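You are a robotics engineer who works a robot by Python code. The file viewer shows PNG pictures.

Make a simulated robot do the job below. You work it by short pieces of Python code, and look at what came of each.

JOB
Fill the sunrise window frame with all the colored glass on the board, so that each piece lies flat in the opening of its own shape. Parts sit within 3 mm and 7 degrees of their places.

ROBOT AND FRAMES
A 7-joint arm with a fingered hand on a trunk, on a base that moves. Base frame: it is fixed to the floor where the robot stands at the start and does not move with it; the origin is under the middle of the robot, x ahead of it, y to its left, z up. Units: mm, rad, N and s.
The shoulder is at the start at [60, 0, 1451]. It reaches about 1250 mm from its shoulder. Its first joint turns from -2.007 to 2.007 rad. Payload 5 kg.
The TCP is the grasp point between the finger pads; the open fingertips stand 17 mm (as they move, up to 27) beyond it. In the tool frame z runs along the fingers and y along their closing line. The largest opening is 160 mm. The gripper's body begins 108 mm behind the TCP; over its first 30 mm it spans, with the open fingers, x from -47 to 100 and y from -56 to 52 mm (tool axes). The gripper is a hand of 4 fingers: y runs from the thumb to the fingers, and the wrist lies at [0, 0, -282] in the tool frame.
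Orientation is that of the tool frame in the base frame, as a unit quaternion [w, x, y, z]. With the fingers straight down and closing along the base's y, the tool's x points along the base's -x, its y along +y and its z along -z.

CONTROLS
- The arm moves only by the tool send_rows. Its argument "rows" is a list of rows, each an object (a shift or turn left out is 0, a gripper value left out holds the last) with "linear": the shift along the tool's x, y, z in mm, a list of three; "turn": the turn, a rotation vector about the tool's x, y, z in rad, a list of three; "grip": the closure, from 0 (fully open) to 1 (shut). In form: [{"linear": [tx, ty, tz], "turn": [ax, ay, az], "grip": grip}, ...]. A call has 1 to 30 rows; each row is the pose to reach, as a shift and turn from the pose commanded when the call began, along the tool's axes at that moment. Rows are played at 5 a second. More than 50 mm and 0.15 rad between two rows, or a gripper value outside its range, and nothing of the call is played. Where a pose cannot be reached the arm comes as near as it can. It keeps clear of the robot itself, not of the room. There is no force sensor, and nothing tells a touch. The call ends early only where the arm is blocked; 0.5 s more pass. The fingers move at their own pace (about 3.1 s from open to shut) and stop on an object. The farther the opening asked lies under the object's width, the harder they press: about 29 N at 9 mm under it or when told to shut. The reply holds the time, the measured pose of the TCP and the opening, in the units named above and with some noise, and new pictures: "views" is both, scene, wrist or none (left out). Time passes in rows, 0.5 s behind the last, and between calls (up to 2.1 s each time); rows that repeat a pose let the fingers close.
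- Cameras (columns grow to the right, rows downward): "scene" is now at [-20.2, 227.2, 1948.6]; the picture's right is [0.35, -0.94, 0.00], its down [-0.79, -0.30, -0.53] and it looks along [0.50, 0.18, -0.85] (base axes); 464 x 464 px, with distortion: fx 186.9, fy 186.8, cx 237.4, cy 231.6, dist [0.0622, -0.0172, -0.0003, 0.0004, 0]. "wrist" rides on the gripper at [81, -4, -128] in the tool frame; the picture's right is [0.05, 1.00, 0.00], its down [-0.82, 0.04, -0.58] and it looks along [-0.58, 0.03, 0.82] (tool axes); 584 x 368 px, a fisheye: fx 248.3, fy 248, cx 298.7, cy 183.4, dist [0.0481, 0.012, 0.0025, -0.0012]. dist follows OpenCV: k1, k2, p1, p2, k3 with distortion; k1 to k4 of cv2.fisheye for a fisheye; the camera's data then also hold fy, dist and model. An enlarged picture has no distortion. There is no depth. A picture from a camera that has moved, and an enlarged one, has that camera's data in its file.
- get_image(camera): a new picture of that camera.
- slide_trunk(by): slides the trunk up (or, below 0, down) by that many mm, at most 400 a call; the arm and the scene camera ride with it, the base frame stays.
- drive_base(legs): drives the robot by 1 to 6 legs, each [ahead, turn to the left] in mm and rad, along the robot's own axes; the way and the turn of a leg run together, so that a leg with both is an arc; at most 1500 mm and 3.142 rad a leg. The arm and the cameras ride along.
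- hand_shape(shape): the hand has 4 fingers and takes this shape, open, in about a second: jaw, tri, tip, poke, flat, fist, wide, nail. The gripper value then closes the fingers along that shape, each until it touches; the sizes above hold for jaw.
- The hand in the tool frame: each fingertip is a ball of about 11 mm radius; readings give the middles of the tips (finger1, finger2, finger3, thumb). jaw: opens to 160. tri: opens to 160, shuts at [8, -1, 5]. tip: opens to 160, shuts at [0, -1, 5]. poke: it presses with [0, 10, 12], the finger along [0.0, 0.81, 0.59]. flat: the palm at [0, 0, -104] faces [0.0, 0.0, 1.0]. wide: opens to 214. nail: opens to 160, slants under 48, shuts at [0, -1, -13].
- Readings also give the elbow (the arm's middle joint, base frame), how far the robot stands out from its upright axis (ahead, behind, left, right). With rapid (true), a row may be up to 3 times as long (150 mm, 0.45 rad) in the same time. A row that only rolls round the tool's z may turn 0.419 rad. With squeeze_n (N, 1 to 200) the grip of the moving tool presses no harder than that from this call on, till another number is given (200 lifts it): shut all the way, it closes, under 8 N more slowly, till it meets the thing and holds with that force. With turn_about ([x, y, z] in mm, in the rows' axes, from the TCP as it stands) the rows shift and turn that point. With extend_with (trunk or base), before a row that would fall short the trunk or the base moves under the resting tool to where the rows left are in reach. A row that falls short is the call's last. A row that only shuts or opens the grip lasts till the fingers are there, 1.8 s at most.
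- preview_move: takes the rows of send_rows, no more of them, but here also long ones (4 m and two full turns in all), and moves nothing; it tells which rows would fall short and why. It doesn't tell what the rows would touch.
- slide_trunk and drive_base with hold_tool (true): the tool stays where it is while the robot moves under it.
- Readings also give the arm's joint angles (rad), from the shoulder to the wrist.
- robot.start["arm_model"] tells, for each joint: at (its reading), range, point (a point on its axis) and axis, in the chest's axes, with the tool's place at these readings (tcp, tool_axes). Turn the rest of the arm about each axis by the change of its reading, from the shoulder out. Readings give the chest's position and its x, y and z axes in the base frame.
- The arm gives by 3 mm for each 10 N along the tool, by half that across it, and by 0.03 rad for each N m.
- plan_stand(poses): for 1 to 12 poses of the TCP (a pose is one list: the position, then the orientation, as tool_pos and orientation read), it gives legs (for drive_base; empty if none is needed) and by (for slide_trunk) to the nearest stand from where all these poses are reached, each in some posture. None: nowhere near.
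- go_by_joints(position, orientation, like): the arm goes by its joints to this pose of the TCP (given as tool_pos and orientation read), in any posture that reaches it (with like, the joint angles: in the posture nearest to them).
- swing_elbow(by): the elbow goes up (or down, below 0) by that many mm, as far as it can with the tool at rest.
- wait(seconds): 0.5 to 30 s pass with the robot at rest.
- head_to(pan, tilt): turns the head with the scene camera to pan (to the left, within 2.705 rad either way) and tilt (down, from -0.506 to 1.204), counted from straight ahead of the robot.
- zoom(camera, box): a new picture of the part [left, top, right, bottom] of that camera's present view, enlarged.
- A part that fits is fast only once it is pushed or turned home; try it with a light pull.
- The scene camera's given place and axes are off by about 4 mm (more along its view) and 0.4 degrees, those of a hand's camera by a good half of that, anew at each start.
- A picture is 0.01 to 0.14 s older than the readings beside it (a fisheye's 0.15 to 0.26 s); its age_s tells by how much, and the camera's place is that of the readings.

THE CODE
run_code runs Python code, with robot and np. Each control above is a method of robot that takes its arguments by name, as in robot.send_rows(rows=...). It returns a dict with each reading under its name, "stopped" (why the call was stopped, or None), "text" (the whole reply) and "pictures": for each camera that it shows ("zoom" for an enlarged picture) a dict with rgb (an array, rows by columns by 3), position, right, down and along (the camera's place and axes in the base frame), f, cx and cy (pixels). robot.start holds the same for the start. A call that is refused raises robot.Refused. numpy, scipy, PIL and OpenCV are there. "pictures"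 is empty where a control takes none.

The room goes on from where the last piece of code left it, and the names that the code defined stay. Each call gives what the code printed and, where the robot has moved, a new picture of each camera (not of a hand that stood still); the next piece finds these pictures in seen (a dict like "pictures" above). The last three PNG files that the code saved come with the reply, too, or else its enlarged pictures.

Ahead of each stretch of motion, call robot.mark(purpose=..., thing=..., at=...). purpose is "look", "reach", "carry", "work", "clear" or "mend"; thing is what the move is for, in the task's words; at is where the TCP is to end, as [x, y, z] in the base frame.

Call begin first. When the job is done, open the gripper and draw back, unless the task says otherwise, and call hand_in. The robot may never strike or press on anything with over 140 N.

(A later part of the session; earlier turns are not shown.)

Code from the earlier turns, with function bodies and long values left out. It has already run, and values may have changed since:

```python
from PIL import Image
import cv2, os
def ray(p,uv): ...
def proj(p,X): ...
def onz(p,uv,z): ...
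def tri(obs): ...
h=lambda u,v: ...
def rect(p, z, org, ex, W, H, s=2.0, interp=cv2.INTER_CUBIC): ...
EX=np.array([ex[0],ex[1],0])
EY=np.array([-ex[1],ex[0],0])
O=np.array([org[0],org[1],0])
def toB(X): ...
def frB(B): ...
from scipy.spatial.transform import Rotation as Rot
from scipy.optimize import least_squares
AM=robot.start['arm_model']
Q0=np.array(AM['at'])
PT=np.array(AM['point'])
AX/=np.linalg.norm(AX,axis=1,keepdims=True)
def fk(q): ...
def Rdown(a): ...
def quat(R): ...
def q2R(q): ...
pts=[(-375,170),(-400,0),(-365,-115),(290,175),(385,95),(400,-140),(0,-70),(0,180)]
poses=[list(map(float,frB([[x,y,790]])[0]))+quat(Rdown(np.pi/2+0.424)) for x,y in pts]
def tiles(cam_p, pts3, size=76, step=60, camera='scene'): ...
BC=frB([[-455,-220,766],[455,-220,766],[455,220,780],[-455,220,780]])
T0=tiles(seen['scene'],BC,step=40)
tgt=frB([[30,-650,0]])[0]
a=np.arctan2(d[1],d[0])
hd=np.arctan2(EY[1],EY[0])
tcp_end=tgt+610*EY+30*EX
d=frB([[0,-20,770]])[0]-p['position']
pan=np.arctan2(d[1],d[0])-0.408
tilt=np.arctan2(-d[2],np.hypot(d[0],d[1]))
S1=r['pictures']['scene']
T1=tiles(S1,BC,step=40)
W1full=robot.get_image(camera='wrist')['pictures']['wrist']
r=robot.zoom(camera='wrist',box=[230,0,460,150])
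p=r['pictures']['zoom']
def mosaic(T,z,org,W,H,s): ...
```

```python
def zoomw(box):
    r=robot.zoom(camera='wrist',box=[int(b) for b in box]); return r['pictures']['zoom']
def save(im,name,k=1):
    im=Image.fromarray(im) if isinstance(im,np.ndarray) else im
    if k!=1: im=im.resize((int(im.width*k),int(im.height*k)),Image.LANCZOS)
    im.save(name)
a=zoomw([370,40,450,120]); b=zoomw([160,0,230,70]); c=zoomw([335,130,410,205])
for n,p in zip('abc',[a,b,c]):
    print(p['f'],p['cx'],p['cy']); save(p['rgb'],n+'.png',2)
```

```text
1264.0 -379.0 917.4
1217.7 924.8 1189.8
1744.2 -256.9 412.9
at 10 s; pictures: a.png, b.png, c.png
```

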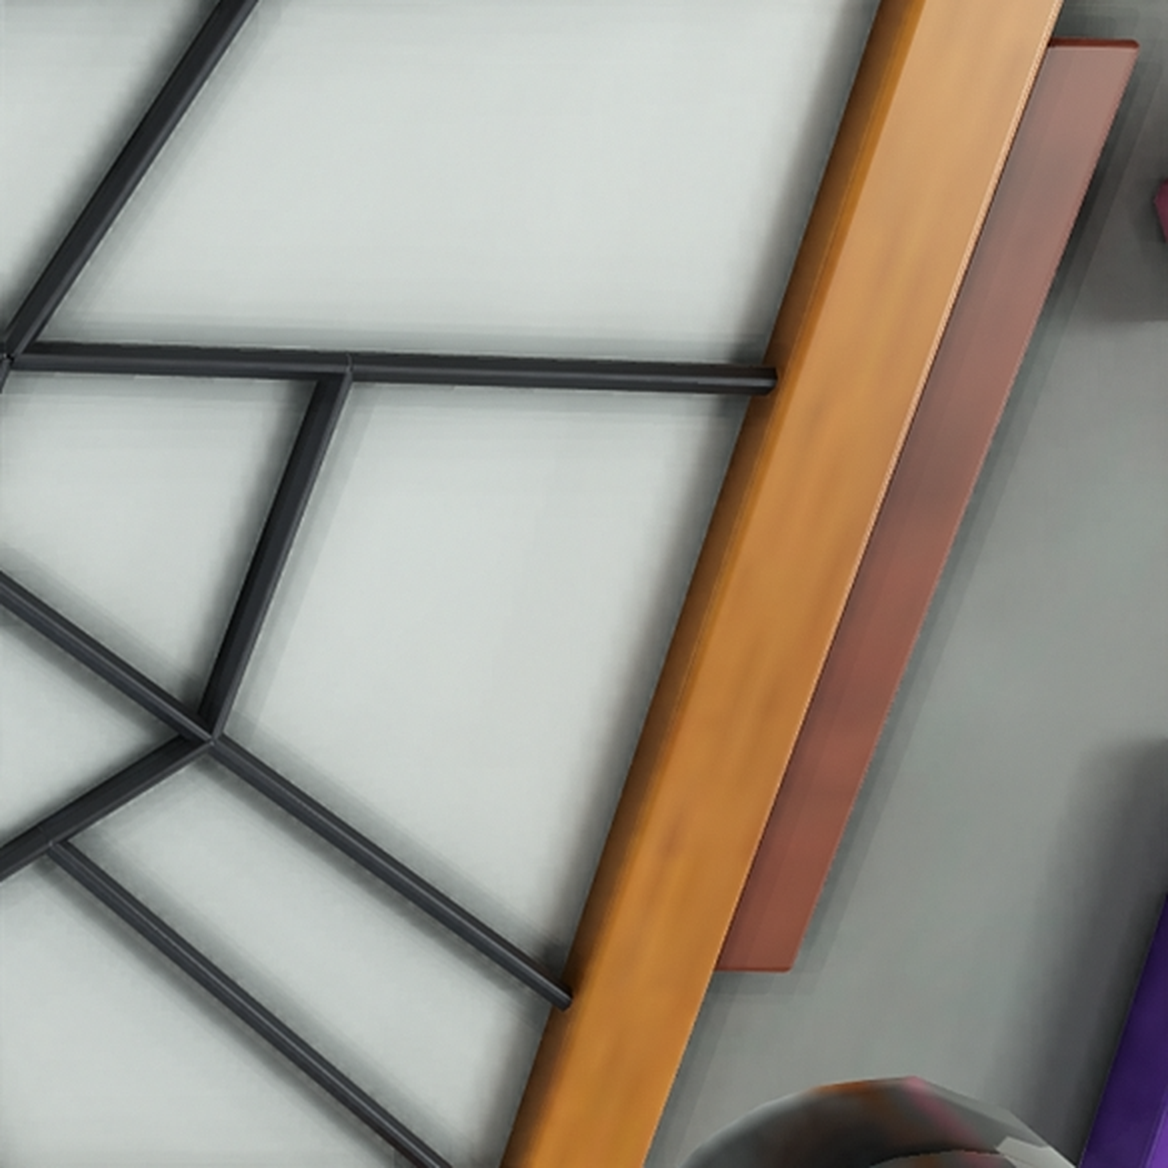

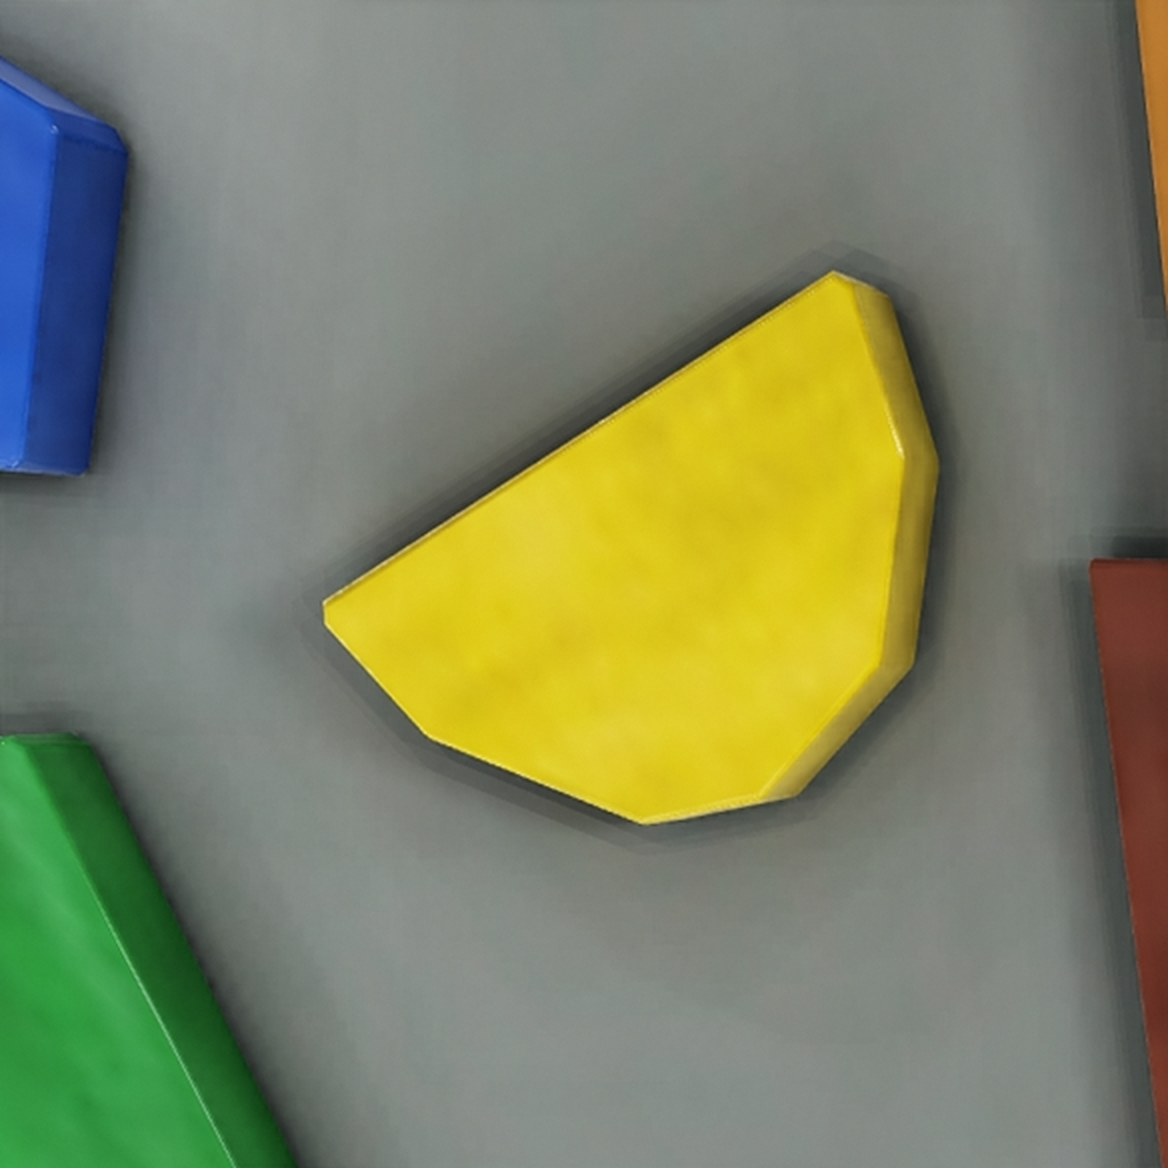

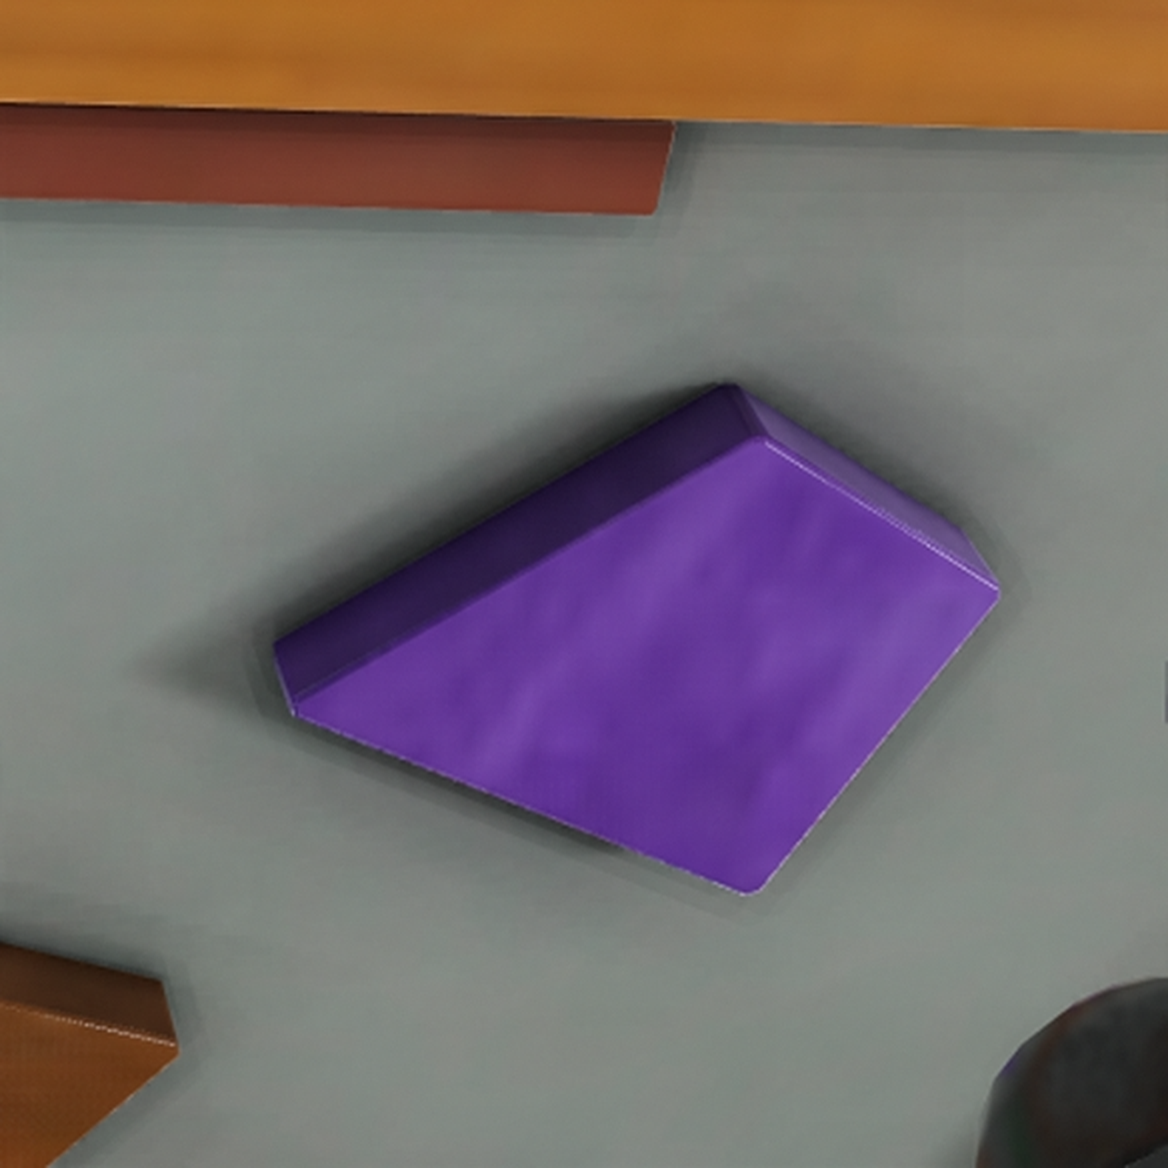

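```python
def wtile(Wp,P3,margin=6,minsize=64):
    uv=proj(Wp,P3); lo=uv.min(0)-margin; hi=uv.max(0)+margin
    c=(lo+hi)/2; s=np.maximum(hi-lo,minsize); s[:]=s.max()
    lo=c-s/2; hi=c+s/2
    H,W=Wp['rgb'].shape[:2]
    sh=np.maximum(0,-lo)-np.maximum(0,hi-[W,H]); lo+=sh; hi+=sh
    lo=np.maximum(lo,0); hi=np.minimum(hi,[W,H])
    return zoomw([lo[0],lo[1],hi[0],hi[1]])
WT1=[]
for y in [0,50,100,150]:
    for x in range(60,520,60):
        WT1.append(zoomw([x,y,x+80,y+80]))
print(len(WT1))
robot.mark(purpose='reach',thing='the colored glass',at=[646.8,485.5,1012.7])
r=robot.hand_shape(shape='nail'); print(r['text'])
save(mosaic(WT1,780,O,920,460,1.6),'topw.png')
```

```text
32
t: 10.8
tool_pos: [646.8, 485.6, 1012.8]
orientation: [-0.001, -0.2, 0.98, 0.001]
opening: 160.0
shape: nail
fingertips: [[30.1, 124.4, -13.7], [0.4, 90.3, 5.5], [-29.4, 124.9, -14.6], [-0.2, -93.1, 4.1]]
joint angles: [0.237, 0.895, 0.152, 2.042, -0.428, 0.232, -1.292]
elbow: [535.8, 371.1, 1726.6]
trunk travel left (down, up): [-806.0, 184.0]
robot x, y, heading: [72.6, 273.2, 0.408]
stands out: [670.0, 310.0, 354.0, 350.0]
chest position: [61.9, 301.3, 1454.4]
chest axes: [[0.9186, 0.3952, -0.0001], [-0.3951, 0.9184, -0.021], [-0.0082, 0.0193, 0.9998]]
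head pan, tilt: [-0.36, 1.056]
at 11 s; pictures: scene, wrist, topw.png
```

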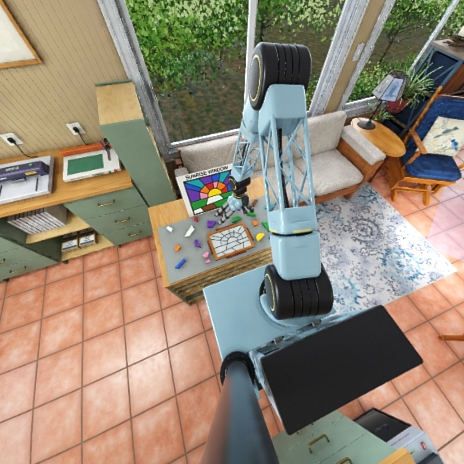

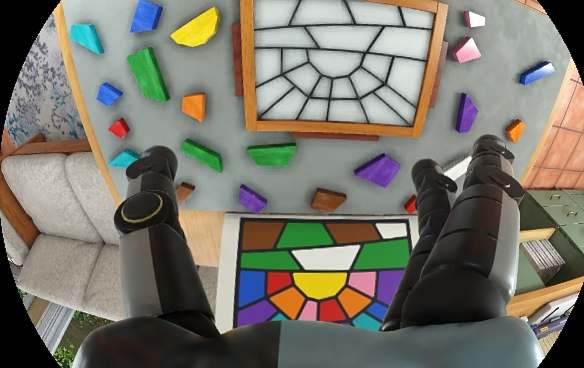

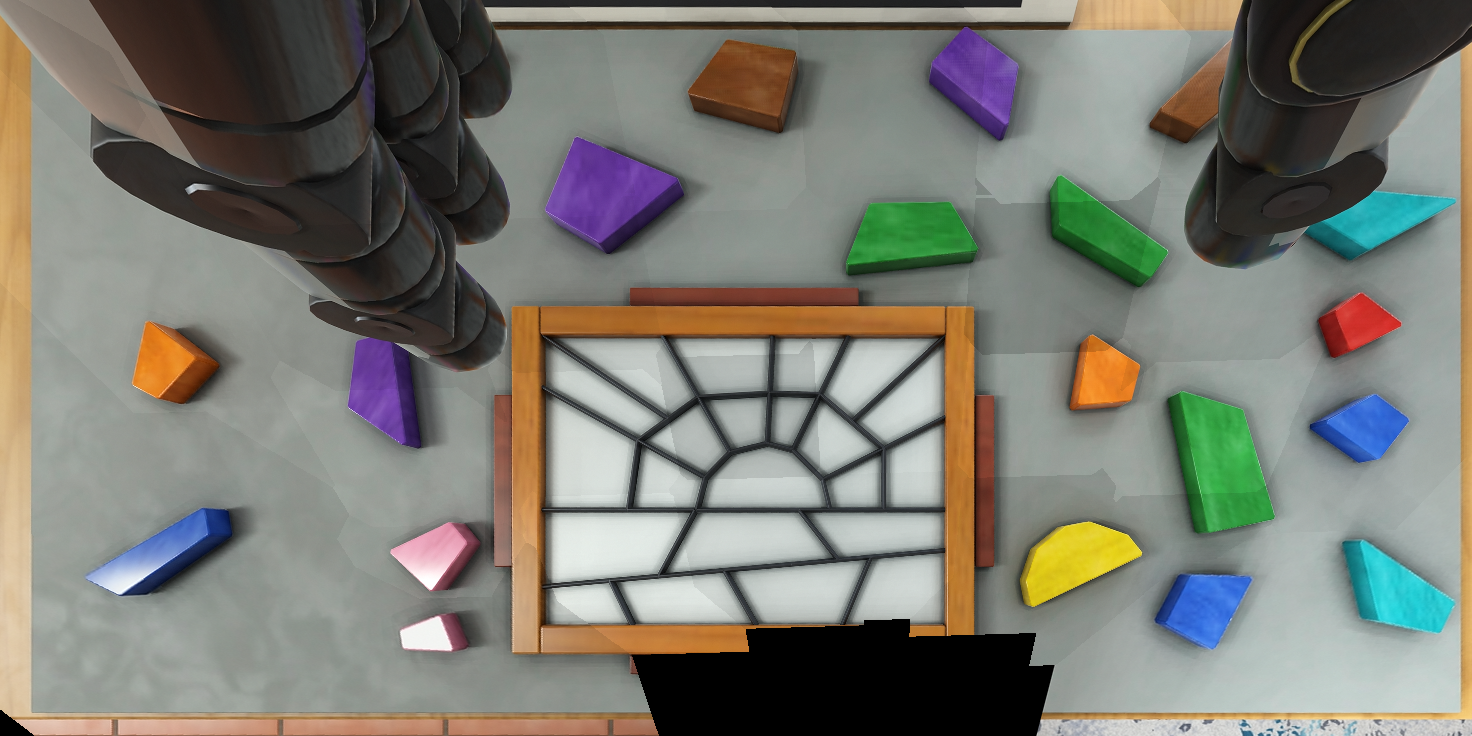

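```python
WT1b=[zoomw(b) for b in [[425,140,495,210],[385,170,455,240],[435,80,505,150],[480,95,550,165],[500,40,570,110]]]
robot.mark(purpose='reach',thing='the colored glass',at=[646.8,485.6,862.8])
r=robot.slide_trunk(by=-150); print(r['text'])
W2full=robot.get_image(camera='wrist')['pictures']['wrist']
print(toB(W2full['position']))
```

```text
t: 13.2
tool_pos: [647.0, 484.7, 864.2]
orientation: [-0.001, -0.2, 0.98, 0.001]
opening: 160.0
shape: nail
fingertips: [[30.4, 123.6, -13.1], [0.4, 90.3, 5.5], [-29.9, 122.9, -12.5], [-0.2, -93.1, 4.1]]
joint angles: [0.232, 0.895, 0.15, 2.044, -0.424, 0.232, -1.29]
elbow: [535.4, 377.5, 1579.4]
trunk travel left (down, up): [-656.0, 334.0]
robot x, y, heading: [72.6, 273.2, 0.408]
stands out: [670.0, 310.0, 354.0, 350.0]
chest position: [63.5, 297.6, 1303.9]
chest axes: [[0.9186, 0.3952, -0.0002], [-0.3951, 0.9184, -0.0209], [-0.0081, 0.0193, 0.9998]]
head pan, tilt: [-0.36, 1.056]
[[  71.87947111 -116.7884776   991.1       ]]
at 13 s; pictures: scene, wrist, 065_zoom.png, 066_zoom.png, 067_zoom.png
```

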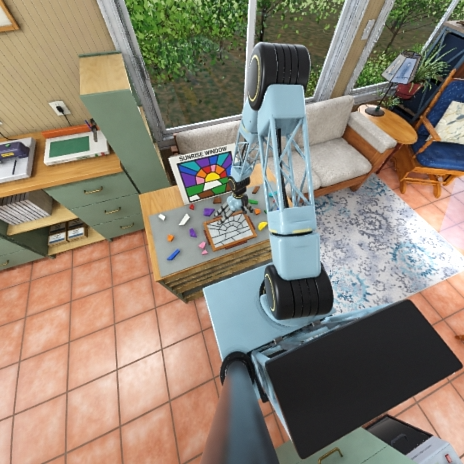

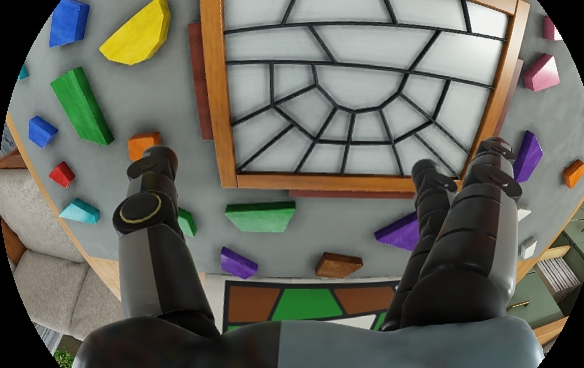

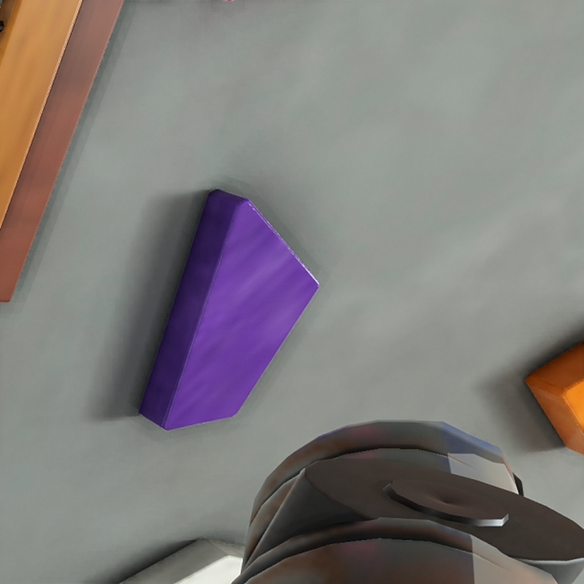

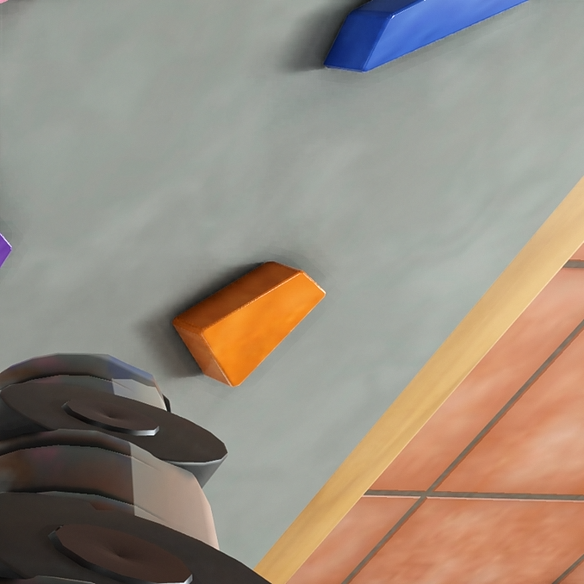

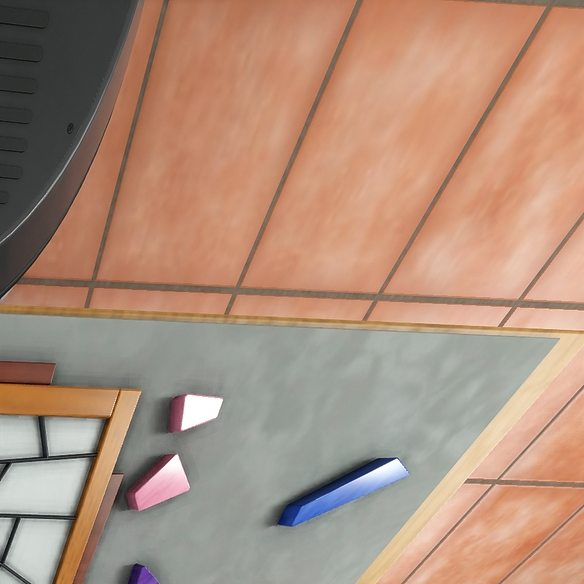

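```python
WT2=[]
for y in [0,55,110]:
    for x in range(195,470,55):
        WT2.append(zoomw([x,y,x+90,y+90]))
WT2p=[zoomw(b) for b in [[92,0,178,76],[45,60,125,150],[215,190,305,245],[305,238,372,290],[210,235,270,290]]]
print([ (tuple(p['position']),tuple(p['along'])) for p in WT2[:4]])
FO=frB([[0,-70,0]])[0]
m1=mosaic(WT1,783,FO,320,250,4); m2=mosaic(WT2,783,FO,320,250,4)
save(m1,'m1.png'); save(m2,'m2.png')
```

```text
[((np.float64(574.8), np.float64(448.0), np.float64(991.1)), (np.float64(0.5212), np.float64(0.2533), np.float64(-0.815))), ((np.float64(574.8), np.float64(448.0), np.float64(991.1)), (np.float64(0.5212), np.float64(0.2533), np.float64(-0.815))), ((np.float64(574.8), np.float64(448.0), np.float64(991.1)), (np.float64(0.5212), np.float64(0.2533), np.float64(-0.815))), ((np.float64(574.8), np.float64(448.0), np.float64(991.1)), (np.float64(0.5212), np.float64(0.2533), np.float64(-0.815)))]
at 13 s; pictures: m1.png, m2.png
```

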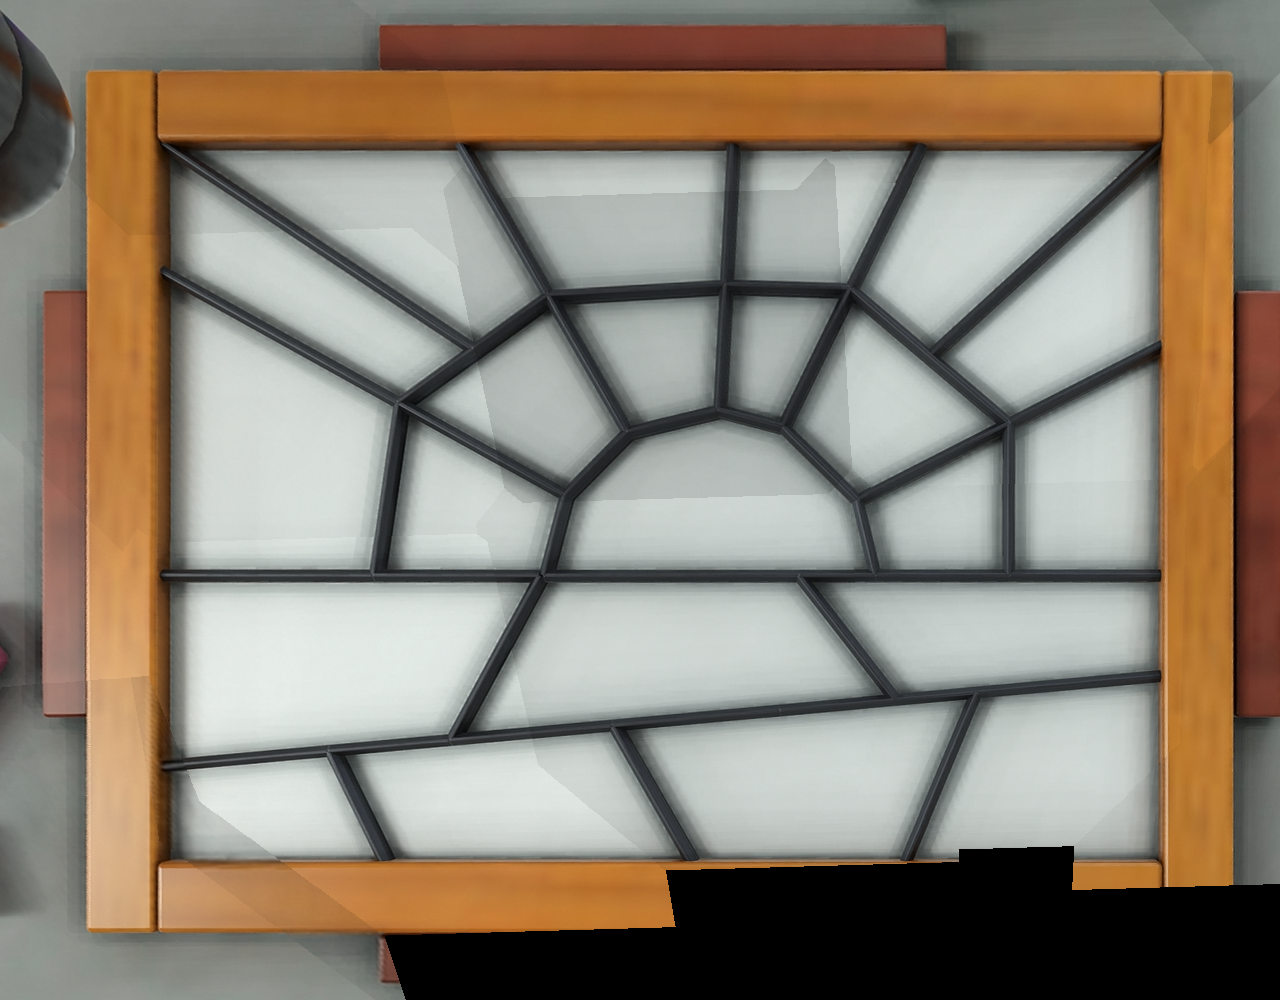

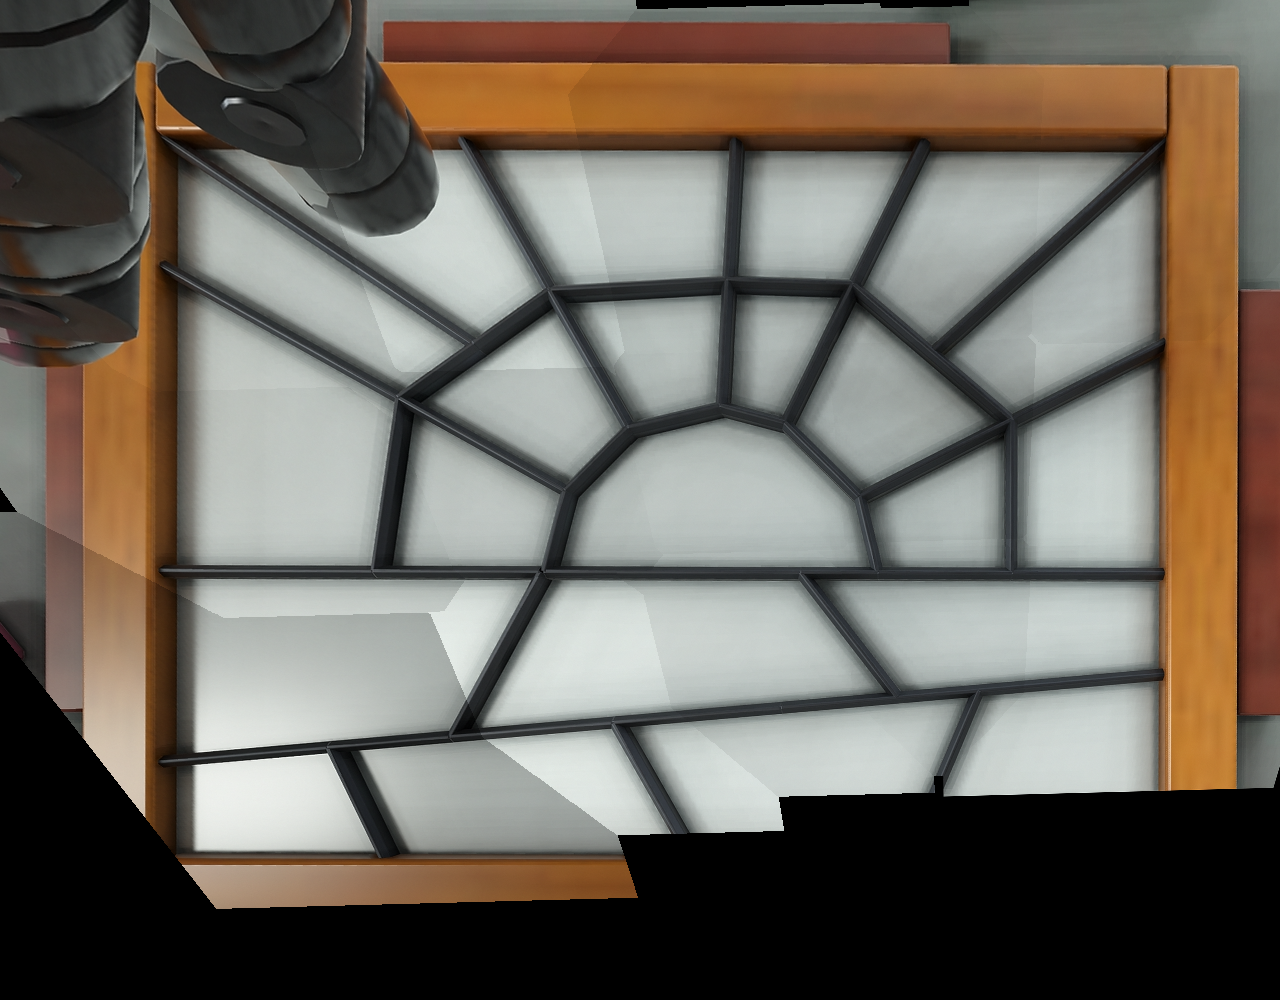

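```python
src=r'''
from scipy.ndimage import map_coordinates, gaussian_filter1d
MB=np.array([EX,EY,[0,0,1.]])   # base -> board axes
class View:
    """all in board coordinates; R rows = right, down, along"""
    def __init__(s,tl,name=''):
        s.tiles=tl; s.name=name; p=tl[0]
        R=np.array([p['right'],p['down'],p['along']])@MB.T
        U,_,Vt=np.linalg.svd(R); s.R0=U@Vt; s.p0=toB(p['position'])[0]
        s.R=s.R0.copy(); s.p=s.p0.copy()
        s.f32=[t['rgb'].astype(np.float32) for t in tl]
    def set(s,x):
        s.R=s.R0@Rot.from_rotvec(x[3:6]).as_matrix().T; s.p=s.p0+x[:3]
    def px(s,i,X):
        t=s.tiles[i]; c=(np.atleast_2d(X)-s.p)@s.R.T
        return np.c_[t['cx']+t['f']*c[:,0]/c[:,2],t['cy']+t['f']*c[:,1]/c[:,2]]
    def best(s,X):
        M=[]
        for i,t in enumerate(s.tiles):
            uv=s.px(i,X); H,W=t['rgb'].shape[:2]
            m=np.minimum(np.minimum(uv[:,0],W-1-uv[:,0]),np.minimum(uv[:,1],H-1-uv[:,1]))
            M.append(np.where(m>12,np.minimum(m,60)+t['f']*0.02,-1))
        M=np.array(M); return M.argmax(0),M.max(0)>0
    def profiles(s,X,T,Nout,rng,n=None):
        """colour profiles across an edge; rng in mm at the point; returns per sample (tile,uv0,normal,offsets,colours)"""
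        bi,ok=s.best(X); out=[None]*len(X)
        for k in np.where(ok)[0]:
            i=bi[k]; t=s.tiles[i]
            uv=s.px(i,np.array([X[k],X[k]+T[k]*0.5,X[k]+Nout[k]*0.5]))
            tt=uv[1]-uv[0]; L=np.linalg.norm(tt)
            if L<1e-6: continue
            tt/=L; nn=np.array([-tt[1],tt[0]])
            if nn@(uv[2]-uv[0])<0: nn=-nn
            sc=t['f']/((X[k]-s.p)@s.R[2]); r=rng*sc+3
            o=np.arange(-np.ceil(r),np.ceil(r)+0.01,0.5)
            P=uv[0]+o[:,None,None]*nn+np.array([-2,-1,0,1,2.])[None,:,None]*tt*min(1.0,sc*0.4)
            H,W=t['rgb'].shape[:2]
            if P.min()<0 or P[...,0].max()>W-1 or P[...,1].max()>H-1: continue
            col=cv2.remap(s.f32[i],P[...,0].astype(np.float32),P[...,1].astype(np.float32),cv2.INTER_LINEAR).mean(1)
            out[k]=(i,uv[0],nn,o,col,sc)
        return out
    def cray(s,i,uv):
        t=s.tiles[i]; d=np.array([(uv[0]-t['cx'])/t['f'],(uv[1]-t['cy'])/t['f'],1]); return d/np.linalg.norm(d)
def peak(o,g):
    j=int(np.argmax(g[2:-2]))+2
    if j<=2 or j>=len(g)-3: return None,0,j
    a,b,c=g[j-1],g[j],g[j+1]; den=a-2*b+c
    return o[j]+(0.5*(a-c)/den*(o[1]-o[0]) if den<0 else 0),b,j
def linres(p,D,A,T,Nout):
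    """signed distance (mm) between rays (p, D) and lines (A, T); positive = the ray passes outside"""
    n=np.cross(D,T); n/=np.linalg.norm(n,axis=1,keepdims=True)
    n*=np.sign((n*Nout).sum(1))[:,None]
    return ((p-A)*n).sum(1)
'''
exec(src)
pxB=lambda u,v:np.array([(u-639.5)/4,-70-(v-499.5)/4])
ND=dict(A0=(163,143),T1=(462,145),T2=(733,145),T3=(921,145),A1=(1160,145),L1=(163,270),R1=(1160,345),LH=(163,575),RH=(1160,575),LS=(163,767),RS=(1160,676),B1=(386,860),B2=(692,860),B3=(906,860),BL=(163,860),BR=(1160,860),
P0=(378,574),P1=(400,403),P2=(549,294),P3=(726,286),P4=(850,289),P5=(1009,423),P6=(1009,574),Q1=(472,347),Q2=(936,357),
S0=(545,574),S1=(566,496),S2=(628,432),S3=(719,411),S4=(786,427),S5=(859,498),S6=(875,574),M1a=(543,575),M1b=(454,739),M2a=(800,576),M2b=(893,694),N1=(331,751),N2=(614,726),N3=(976,692))
ND={k:pxB(*v) for k,v in ND.items()}
LN=dict(H=('LH','RH'),SL=('LS','RS'),m1=('M1a','M1b'),m2=('M2a','M2b'),n1=('N1','B1'),n2=('N2','B2'),n3=('N3','B3'),d1=('Q1','A0'),d2=('Q2','A1'))
for i,e in zip(range(1,6),['L1','T1','T2','T3','R1']): LN[f'r{i}i']=(f'S{i}',f'P{i}'); LN[f'r{i}o']=(f'P{i}',e)
for i in range(6): LN[f'g{i}']=(f'P{i}',f'P{i+1}'); LN[f's{i}']=(f'S{i}',f'S{i+1}')
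LEADS=list(LN)
LN.update(FL=('BL','A0'),FR=('BR','A1'),FT=('A0','A1'),FB=('BL','BR'))
LINES={k:np.array([ND[a],ND[b]]) for k,(a,b) in LN.items()}
V1=View(WT1,'w1'); V2=View(WT2,'w2'); VS0=View(T0,'s0'); VS1=View(T1,'s1')
allnodes=np.array(list(ND.values()))
def lead_samples(step=2.0):
    S=[]
    for li,k in enumerate(LEADS):
        a,b=LINES[k]; L=np.linalg.norm(b-a)
        for t in np.arange(4,L-4,step):
            x=a+(b-a)*t/L
            if np.linalg.norm(allnodes-x,axis=1).min()>6: S+= [(li,t/L,1),(li,t/L,-1)]
    return np.array(S)
LS_=lead_samples(); print(len(LS_))
def lead_geom(Lm,prof,S,cam):
    zf,w,h1,h2,wr=prof
    li=S[:,0].astype(int); a=Lm[li,0]; b=Lm[li,1]; x=a+(b-a)*S[:,1:2]; t=(b-a)/np.linalg.norm(b-a,axis=1,keepdims=True)
    n=np.c_[-t[:,1],t[:,0]]*S[:,2:3]
    u=((x-cam[:2])*n).sum(1)       # >0: this side faces away from the camera
    Hc=cam[2]-zf
    cand=np.array([[w,0],[w,h1],[wr,h2]])
    sh=np.array([(u+c[0])*Hc/(Hc-c[1]) for c in cand]); j=sh.argmax(0)
    X=np.c_[x+n*cand[j,0][:,None],zf+cand[j,1]]
    return X,np.c_[t,0*u],np.c_[n,0*u]
def lead_meas(V,Lm,prof,S,rng):
    X,T,N=lead_geom(Lm,prof,S,V.p); idx=[];D=[]
    for k,q in enumerate(V.profiles(X,T,N,rng)):
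        if q is None: continue
        i,uv,nn,o,col,sc=q; y=col.mean(1); g=gaussian_filter1d(y,1.5,order=1)
        e,s,j=peak(o,g)
        if e is None or s<5: continue
        ci=col[max(j-5,0)]; co=col[min(j+6,len(o)-1)]
        if co.mean()<95 or np.ptp(co)>28 or np.ptp(ci)>28 or ci.mean()>110: continue
        idx.append(k); D.append(V.cray(i,uv+nn*e))
    return np.array(idx),np.array(D)
Lm0=np.array([LINES[k] for k in LEADS])
def unpack(x):
    t=Lm0[:,1]-Lm0[:,0]; t/=np.linalg.norm(t,axis=1,keepdims=True); n=np.c_[-t[:,1],t[:,0]]
    Lm=Lm0+x[:2*len(LEADS)].reshape(-1,2,1)*n[:,None,:]
    return Lm,x[2*len(LEADS):2*len(LEADS)+5],x[2*len(LEADS)+5:].reshape(-1,6)
VV=[V1,V2]
x=np.r_[np.zeros(2*len(LEADS)),779,1.5,3,5,0.2,np.zeros(6),[-0.8,-0.8,0,0,0,0]]
for it,rng in enumerate([2.0,1.2,0.8]):
    Lm,prof,cs=unpack(x)
    for V,c in zip(VV,cs): V.set(c)
    ME=[lead_meas(V,Lm,prof,LS_,rng) for V in VV]
    def res(x,split=False):
        Lm,prof,cs=unpack(x); R=[]
        for V,c,(idx,D) in zip(VV,cs,ME):
            V.set(c); X,T,N=lead_geom(Lm,prof,LS_[idx],V.p); R.append(linres(V.p,D@V.R,X,T,N)/0.1)
        if split: return R
        return np.concatenate(R+[cs[0,:3]/0.01,(cs[1,:3]-cs[0,:3])/[0.5,0.5,0.05],cs[0,3:]/[0.005,0.005,0.0001],(cs[1,3:]-cs[0,3:])/0.002])
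    s=least_squares(res,x,loss='soft_l1',x_scale='jac'); x=s.x
    Lm,prof,cs=unpack(x); print([len(m[0]) for m in ME],[np.round(np.std(r)*0.1,3) for r in res(x,True)],np.round(prof,2),np.round(cs,4))
```

```text
1162
[933, 688] [np.float64(0.16), np.float64(0.229)] [779.87   1.5    3.22   3.76   1.48] [[-0.000e+00 -1.000e-04  0.000e+00 -1.800e-03  1.000e-03  0.000e+00]
 [-6.158e-01 -2.968e-01  1.130e-02 -4.200e-03  9.000e-04  3.000e-03]]
[923, 689] [np.float64(0.109), np.float64(0.098)] [780.17   1.51   1.09   3.58   1.48] [[ 0.000e+00  0.000e+00  0.000e+00  3.000e-04  3.100e-03 -0.000e+00]
 [-1.163e+00  1.300e-02  5.100e-03 -2.200e-03  2.000e-03  3.000e-03]]
[924, 720] [np.float64(0.105), np.float64(0.08)] [780.23   1.51   1.18   3.58   1.48] [[-0.0000e+00 -0.0000e+00  0.0000e+00  3.0000e-04  3.0000e-03  0.0000e+00]
 [-1.0939e+00 -1.4300e-02  4.9000e-03 -2.0000e-03  2.1000e-03  3.0000e-03]]
at 13 s; pictures: none, as the robot has not moved
```

```python
Lm,prof,cs=unpack(x); V1.set(cs[0]); V2.set(cs[1]); XLEAD=x.copy()
for k,l in zip(LEADS,Lm): LINES[k]=l.copy()
ZF=prof[0]
for k,nin in dict(FL=(1,0),FR=(-1,0),FT=(0,-1),FB=(0,1)).items():
    a,b=LINES[k]; ts=np.linspace(0.03,0.97,80); X=np.c_[a+(b-a)*ts[:,None],np.full(80,ZF)]; t=(b-a)/np.linalg.norm(b-a)
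    T=np.tile([*t,0],(80,1)); N=np.tile([*nin,0.],(80,1)); pts=[]
    for V in [V1,V2]:
        pp=[]
        for q in V.profiles(X,T,N,3):
            if q is None: continue
            i,uv,nn,o,col,sc=q; g=gaussian_filter1d(col[:,2],1.5,order=1); e,s_,j=peak(o,g)
            if e is None or s_<3 or np.ptp(col[-1])>25 or col[-1].mean()<110: continue
            d=V.cray(i,uv+nn*e)@V.R; pp.append((V.p+d*(ZF-V.p[2])/d[2])[:2])
        pp=np.array(pp); off=(pp-a)@np.array(nin); print(k,V.name,len(pp),np.round(np.percentile(off,[10,50,90]),2)); pts.append(pp)
    pp=np.vstack(pts); s_=(pp-a)@(b-a)/((b-a)@(b-a)); off=(pp-a)@np.array(nin)
    f=least_squares(lambda c:(c[0]*(1-s_)+c[1]*s_-off)/0.1,[0,0],loss='cauchy').x
    LINES[k]=np.array([a+f[0]*np.array(nin),b+f[1]*np.array(nin)]); print(np.round(LINES[k],2).tolist())
CELLS=dict(purpleL=['FL','H','g0','r1o'],blueL=['FL','r1o','g1','d1'],tealL=['d1','g1','r2o','FT'],purpleT=['r2o','g2','r3o','FT'],blueT=['r3o','g3','r4o','FT'],tealR=['r4o','g4','d2','FT'],purpleR=['d2','g4','r5o','FR'],blueR=['r5o','g5','H','FR'],
pinkL=['g0','H','s0','r1i'],orangeL=['r1i','s1','r2i','g1'],redT=['r2i','s2','r3i','g2'],pinkT=['r3i','s3','r4i','g3'],orangeR=['r4i','s4','r5i','g4'],redR=['r5i','s5','H','g5'],
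sun=['H','s5','s4','s3','s2','s1','s0'],greenL=['FL','SL','m1','H'],whiteM=['m1','SL','m2','H'],greenR=['m2','SL','FR','H'],whiteB=['FL','FB','n1','SL'],brownL=['n1','FB','n2','SL'],greenB=['n2','FB','n3','SL'],brownR=['n3','FB','FR','SL'])
def cross2(a,b): return a[...,0]*b[...,1]-a[...,1]*b[...,0]
def isect(l1,l2):
    d1=l1[1]-l1[0]; d2=l2[1]-l2[0]; return l1[0]+d1*cross2(l2[0]-l1[0],d2)/cross2(d1,d2)
def area(P): return 0.5*cross2(P,np.roll(P,-1,0)).sum()
def centroid(P):
    c=cross2(P,np.roll(P,-1,0)); return ((P+np.roll(P,-1,0))*c[:,None]).sum(0)/(3*c.sum())
def inset(P,d):
    d=np.broadcast_to(d,(len(P),)); Q=np.roll(P,-1,0); t=(Q-P)/np.linalg.norm(Q-P,axis=1,keepdims=True); n=np.c_[-t[:,1],t[:,0]]
    L=[np.array([P[i]+n[i]*d[i],Q[i]+n[i]*d[i]]) for i in range(len(P))]
    return np.array([isect(L[i-1],L[i]) for i in range(len(P))])
OPEN={}
for k,ls in CELLS.items():
    P=np.array([isect(LINES[ls[i-1]],LINES[ls[i]]) for i in range(len(ls))]); assert area(P)>0,k
    OPEN[k]=inset(P,[0 if l[0]=='F' else 1.5 for l in ls])
    print(k,np.round(centroid(OPEN[k]),1),np.round(np.linalg.norm(np.roll(OPEN[k],-1,0)-OPEN[k],axis=1),1))
```

```text
FL w1 71 [-1.18 -1.13 -1.  ]
FL w2 71 [-1.09 -0.95  3.47]
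[[-120.33, -160.12], [-120.01, 19.12]]
FR w1 69 [-1.2   0.12  0.23]
FR w2 60 [-1.94 -0.41  1.26]
[[130.21, -160.12], [129.87, 18.62]]
FT w1 69 [0.47 0.64 0.76]
FT w2 54 [0.67 0.8  0.93]
[[-119.12, 18.68], [130.12, 17.72]]
FB w1 43 [-0.63 -0.61 -0.5 ]
FB w2 32 [-1.08 -1.06  0.8 ]
[[-119.12, -160.78], [130.12, -160.62]]
purpleL [-95.2 -57.7] [72.5 51.8 41.1 65.6]
blueL [-87.9 -16.2] [28.6 67.4 19.9 90. ]
tealL [-62.4  -0.3] [89.2 20.4 42.5 70.4]
purpleT [-7.3  2.1] [41.1 42.1 33.2 63.7]
blueT [41.3  2.4] [33.2 28.7 37.6 43.3]
tealR [83.4 -1.6] [38.9 23.5 74.  55.7]
purpleR [107.8 -21.3] [76.2 23.2 43.3 46.9]
blueR [112.7 -64.6] [41.8 35.5 37.4 54.4]
pinkL [-45.4 -72.3] [39.5 39.5 18.4 44.1]
orangeL [-28.9 -45.3] [43.9 19.8 36.6 41.9]
redT [  2.1 -32.6] [35.7 21.2 28.4 40.1]
pinkT [ 32.  -31.8] [28.5 14.  34.7 27.4]
orangeR [ 59.3 -46.3] [35.3 24.1 38.9 47.7]
redR [  39.6 -100.3] [198.9 256.2  73.2  36.9]
sun [-103.7  -44.4] [214.4 102.7  79.7  15.5  22.6  21.3  18.4]
greenL [ -80.4 -110.1] [44.6 71.7 43.3 92. ]
whiteM [   5.5 -108.3] [ 43.  105.7  35.9  62.9]
greenR [  89.4 -102.4] [35.5 66.8 22.  88.3]
whiteB [ -95.7 -148.9] [22.9 54.1 29.5 41.2]
brownL [ -33.  -145.8] [29.9 73.3 37.9 67.9]
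greenB [  39.1 -140.5] [38.2 49.7 44.3 86.2]
brownR [ 103.1 -140.2] [44.7 63.3 45.3 46.2]
at 13 s; pictures: none, as the robot has not moved
```

```python
print(np.round(XLEAD[:2*len(LEADS)].reshape(-1,2),1).tolist())
def frame_lines(fp):
    cx,cy,th,W,H=fp; R=np.array([[np.cos(th),-np.sin(th)],[np.sin(th),np.cos(th)]])
    c=np.array([[-W/2,-H/2],[W/2,-H/2],[W/2,H/2],[-W/2,H/2]])@R.T+[cx,cy]
    return np.array([[c[i],c[(i+1)%4]] for i in range(4)])   # FB, FR, FT, FL ; inside on the left
FS=np.array([(i,t) for i in range(4) for t in np.linspace(0.03,0.97,70)])
def frame_geom(fp,zf,S):
    Lf=frame_lines(fp); li=S[:,0].astype(int); a=Lf[li,0]; b=Lf[li,1]; t=(b-a)/np.linalg.norm(b-a,axis=1,keepdims=True)
    return np.c_[a+(b-a)*S[:,1:2],np.full(len(S),zf)],np.c_[t,0*li],np.c_[-t[:,1],t[:,0],0*li]
def frame_meas(V,fp,zf,rng):
    X,T,N=frame_geom(fp,zf,FS); idx=[];D=[]
    vis=((V.p-X)*N).sum(1)>0.12*(V.p[2]-zf)
    for k,q in enumerate(V.profiles(X,T,N,rng)):
        if q is None or not vis[k]: continue
        i,uv,nn,o,col,sc=q; g=gaussian_filter1d(col[:,2],1.5,order=1); e,s_,j=peak(o,g)
        if e is None or s_<4 or np.ptp(col[-1])>25 or col[-1].mean()<110: continue
        idx.append(k); D.append(V.cray(i,uv+nn*e))
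    return np.array(idx),np.array(D)
nl=2*len(LEADS)
x=np.r_[XLEAD,5,-71,0,250,179]; x[:nl][np.abs(x[:nl])>2]=0; x[2*LEADS.index('s5'):2*LEADS.index('s5')+2]=0
for it,rng in enumerate([1.5,1.0,0.8,0.8]):
    Lm,prof,cs=unpack(x[:-5])
    for V,c in zip(VV,cs): V.set(c)
    ME=[lead_meas(V,Lm,prof,LS_,rng) for V in VV]; MF=[frame_meas(V,x[-5:],prof[0],rng) for V in VV]
    def res(x,split=False):
        Lm,prof,cs=unpack(x[:-5]); R=[]
        for V,c,(idx,D),(jf,Df) in zip(VV,cs,ME,MF):
            V.set(c); X,T,N=lead_geom(Lm,prof,LS_[idx],V.p); R.append(linres(V.p,D@V.R,X,T,N)/0.1)
            X,T,N=frame_geom(x[-5:],prof[0],FS[jf]); R.append(linres(V.p,Df@V.R,X,T,N)/0.1)
        if split: return R
        return np.concatenate(R+[x[:nl]/2,cs[0,:3]/0.01,(cs[1,:3]-cs[0,:3])/[0.5,0.5,0.05],cs[0,3:]/[0.005,0.005,0.0001],(cs[1,3:]-cs[0,3:])/0.002])
    s=least_squares(res,x,loss='soft_l1',x_scale='jac'); x=s.x
    Lm,prof,cs=unpack(x[:-5]); print([len(m[0]) for m in ME+MF],[float(np.round(np.median(np.abs(r))*0.1,3)) for r in res(x,True)],np.round(prof,2),np.round(cs,4).tolist(),np.round(x[-5:],4).tolist())
XF=x.copy(); FP=x[-5:].copy(); PROF=prof.copy(); ZF=prof[0]
for k,l in zip(LEADS,Lm): LINES[k]=l.copy()
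for k,l in zip(['FB','FR','FT','FL'],frame_lines(FP)): LINES[k]=l.copy()
print(LINES['H'])
for k,ls in CELLS.items():
    P=np.array([isect(LINES[ls[i-1]],LINES[ls[i]]) for i in range(len(ls))]); assert area(P)>0,k
    OPEN[k]=inset(P,[0 if l[0]=='F' else 1.5 for l in ls])
im=mosaic(WT1,ZF,FO,320,250,4).copy()
for k,P in OPEN.items():
    cv2.polylines(im,[np.int32(np.c_[P[:,0]*4+639.5,499.5-(P[:,1]+70)*4]*16)],True,(255,0,0),1,cv2.LINE_AA,4)
save(im,'m1.png')
```

```text
[[0.1, 0.0], [0.6, 0.3], [-1.4, -1.3], [-0.9, -1.1], [-1.0, -1.3], [-0.8, -1.1], [-0.9, -1.1], [0.7, 0.6], [1.9, 0.6], [0.3, 0.5], [0.5, 0.9], [1.0, 1.1], [1.3, 0.4], [1.1, 1.2], [1.2, 1.1], [1.7, 0.9], [0.9, 1.2], [0.2, 0.4], [0.4, 0.1], [1.7, 1.2], [1.0, 1.2], [0.7, 0.3], [1.1, 0.8], [-0.4, 0.2], [0.3, 0.5], [0.2, -0.1], [-0.0, -0.3], [-0.7, -0.9], [-1.3, -1.3], [-1.1, -1.2], [47443.6, 26567.4]]
[924, 679, 147, 79] [0.019, 0.04, 0.016, 0.025] [779.94   1.51  -0.     3.66   1.47] [[-0.0, -0.0006, -0.0, 0.001, 0.0004, 0.0], [-0.5415, 0.0467, 0.0179, -0.0012, 0.0001, 0.0029]] [5.9101, -70.1894, -0.0003, 250.1614, 178.0338]
[935, 713, 97, 69] [0.02, 0.034, 0.016, 0.028] [780.2    1.51   0.     3.63   1.47] [[0.0, -0.0004, -0.0, 0.0013, -0.0002, 0.0], [-0.3412, 0.0428, 0.0107, -0.0005, 0.0002, 0.0029]] [6.1924, -70.0388, -0.0003, 249.9501, 177.8142]
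[930, 723, 84, 60] [0.02, 0.028, 0.016, 0.034] [780.27   1.51   0.     3.62   1.47] [[0.0002, -0.0002, -0.0, 0.0013, 0.0, 0.0], [-0.3503, 0.0273, 0.0097, -0.0005, 0.0005, 0.0029]] [6.0763, -70.0629, -0.0004, 249.8527, 177.7968]
[927, 720, 89, 60] [0.02, 0.032, 0.016, 0.035] [780.26   1.52   0.     3.62   1.47] [[0.0002, -0.0003, 0.0, 0.0013, 0.0, 0.0], [-0.3591, 0.0296, 0.0105, -0.0005, 0.0005, 0.0029]] [6.0579, -70.0645, -0.0004, 249.8446, 177.7971]
[[-119.125       -88.48289521]
 [ 130.125       -88.45926141]]
at 13 s; pictures: m1.png
```

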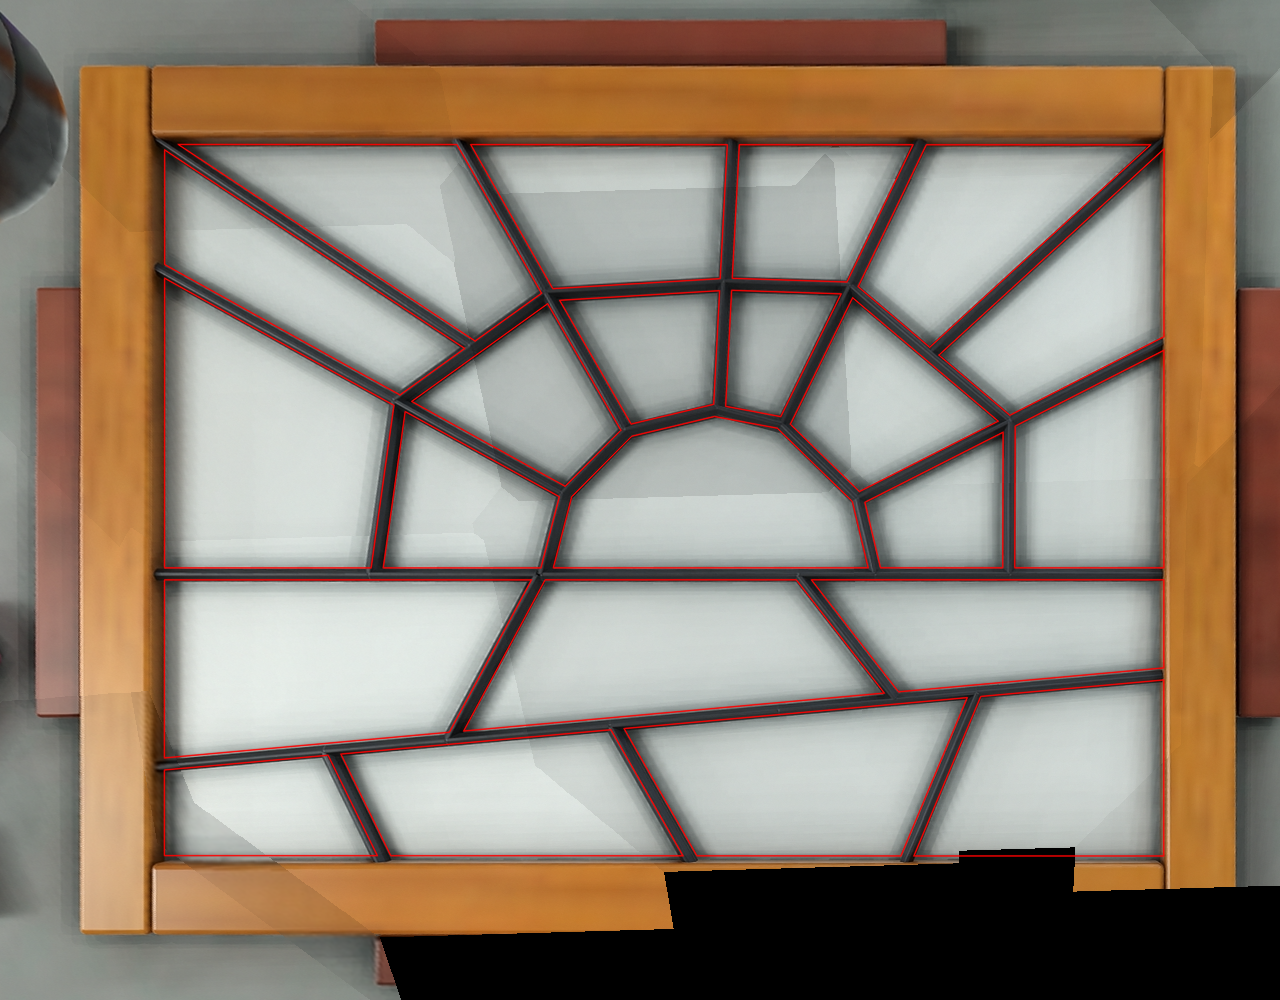

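```python
def wz(Bpts,margin=6,minsize=50,Wp=None):
    Wp=Wp or WFULL
    return wtile(Wp,frB(Bpts),margin,minsize)
WFULL=W2full
a=wz([[130,19,780]],minsize=60); b=wz([[-119,-140,780]],minsize=60); c=wz([[130,-89,780]],minsize=60)
for n,p in zip('abc',[a,b,c]): save(p['rgb'],n+'.png',1.5)
```

```text
at 13 s; pictures: a.png, b.png, c.png
```

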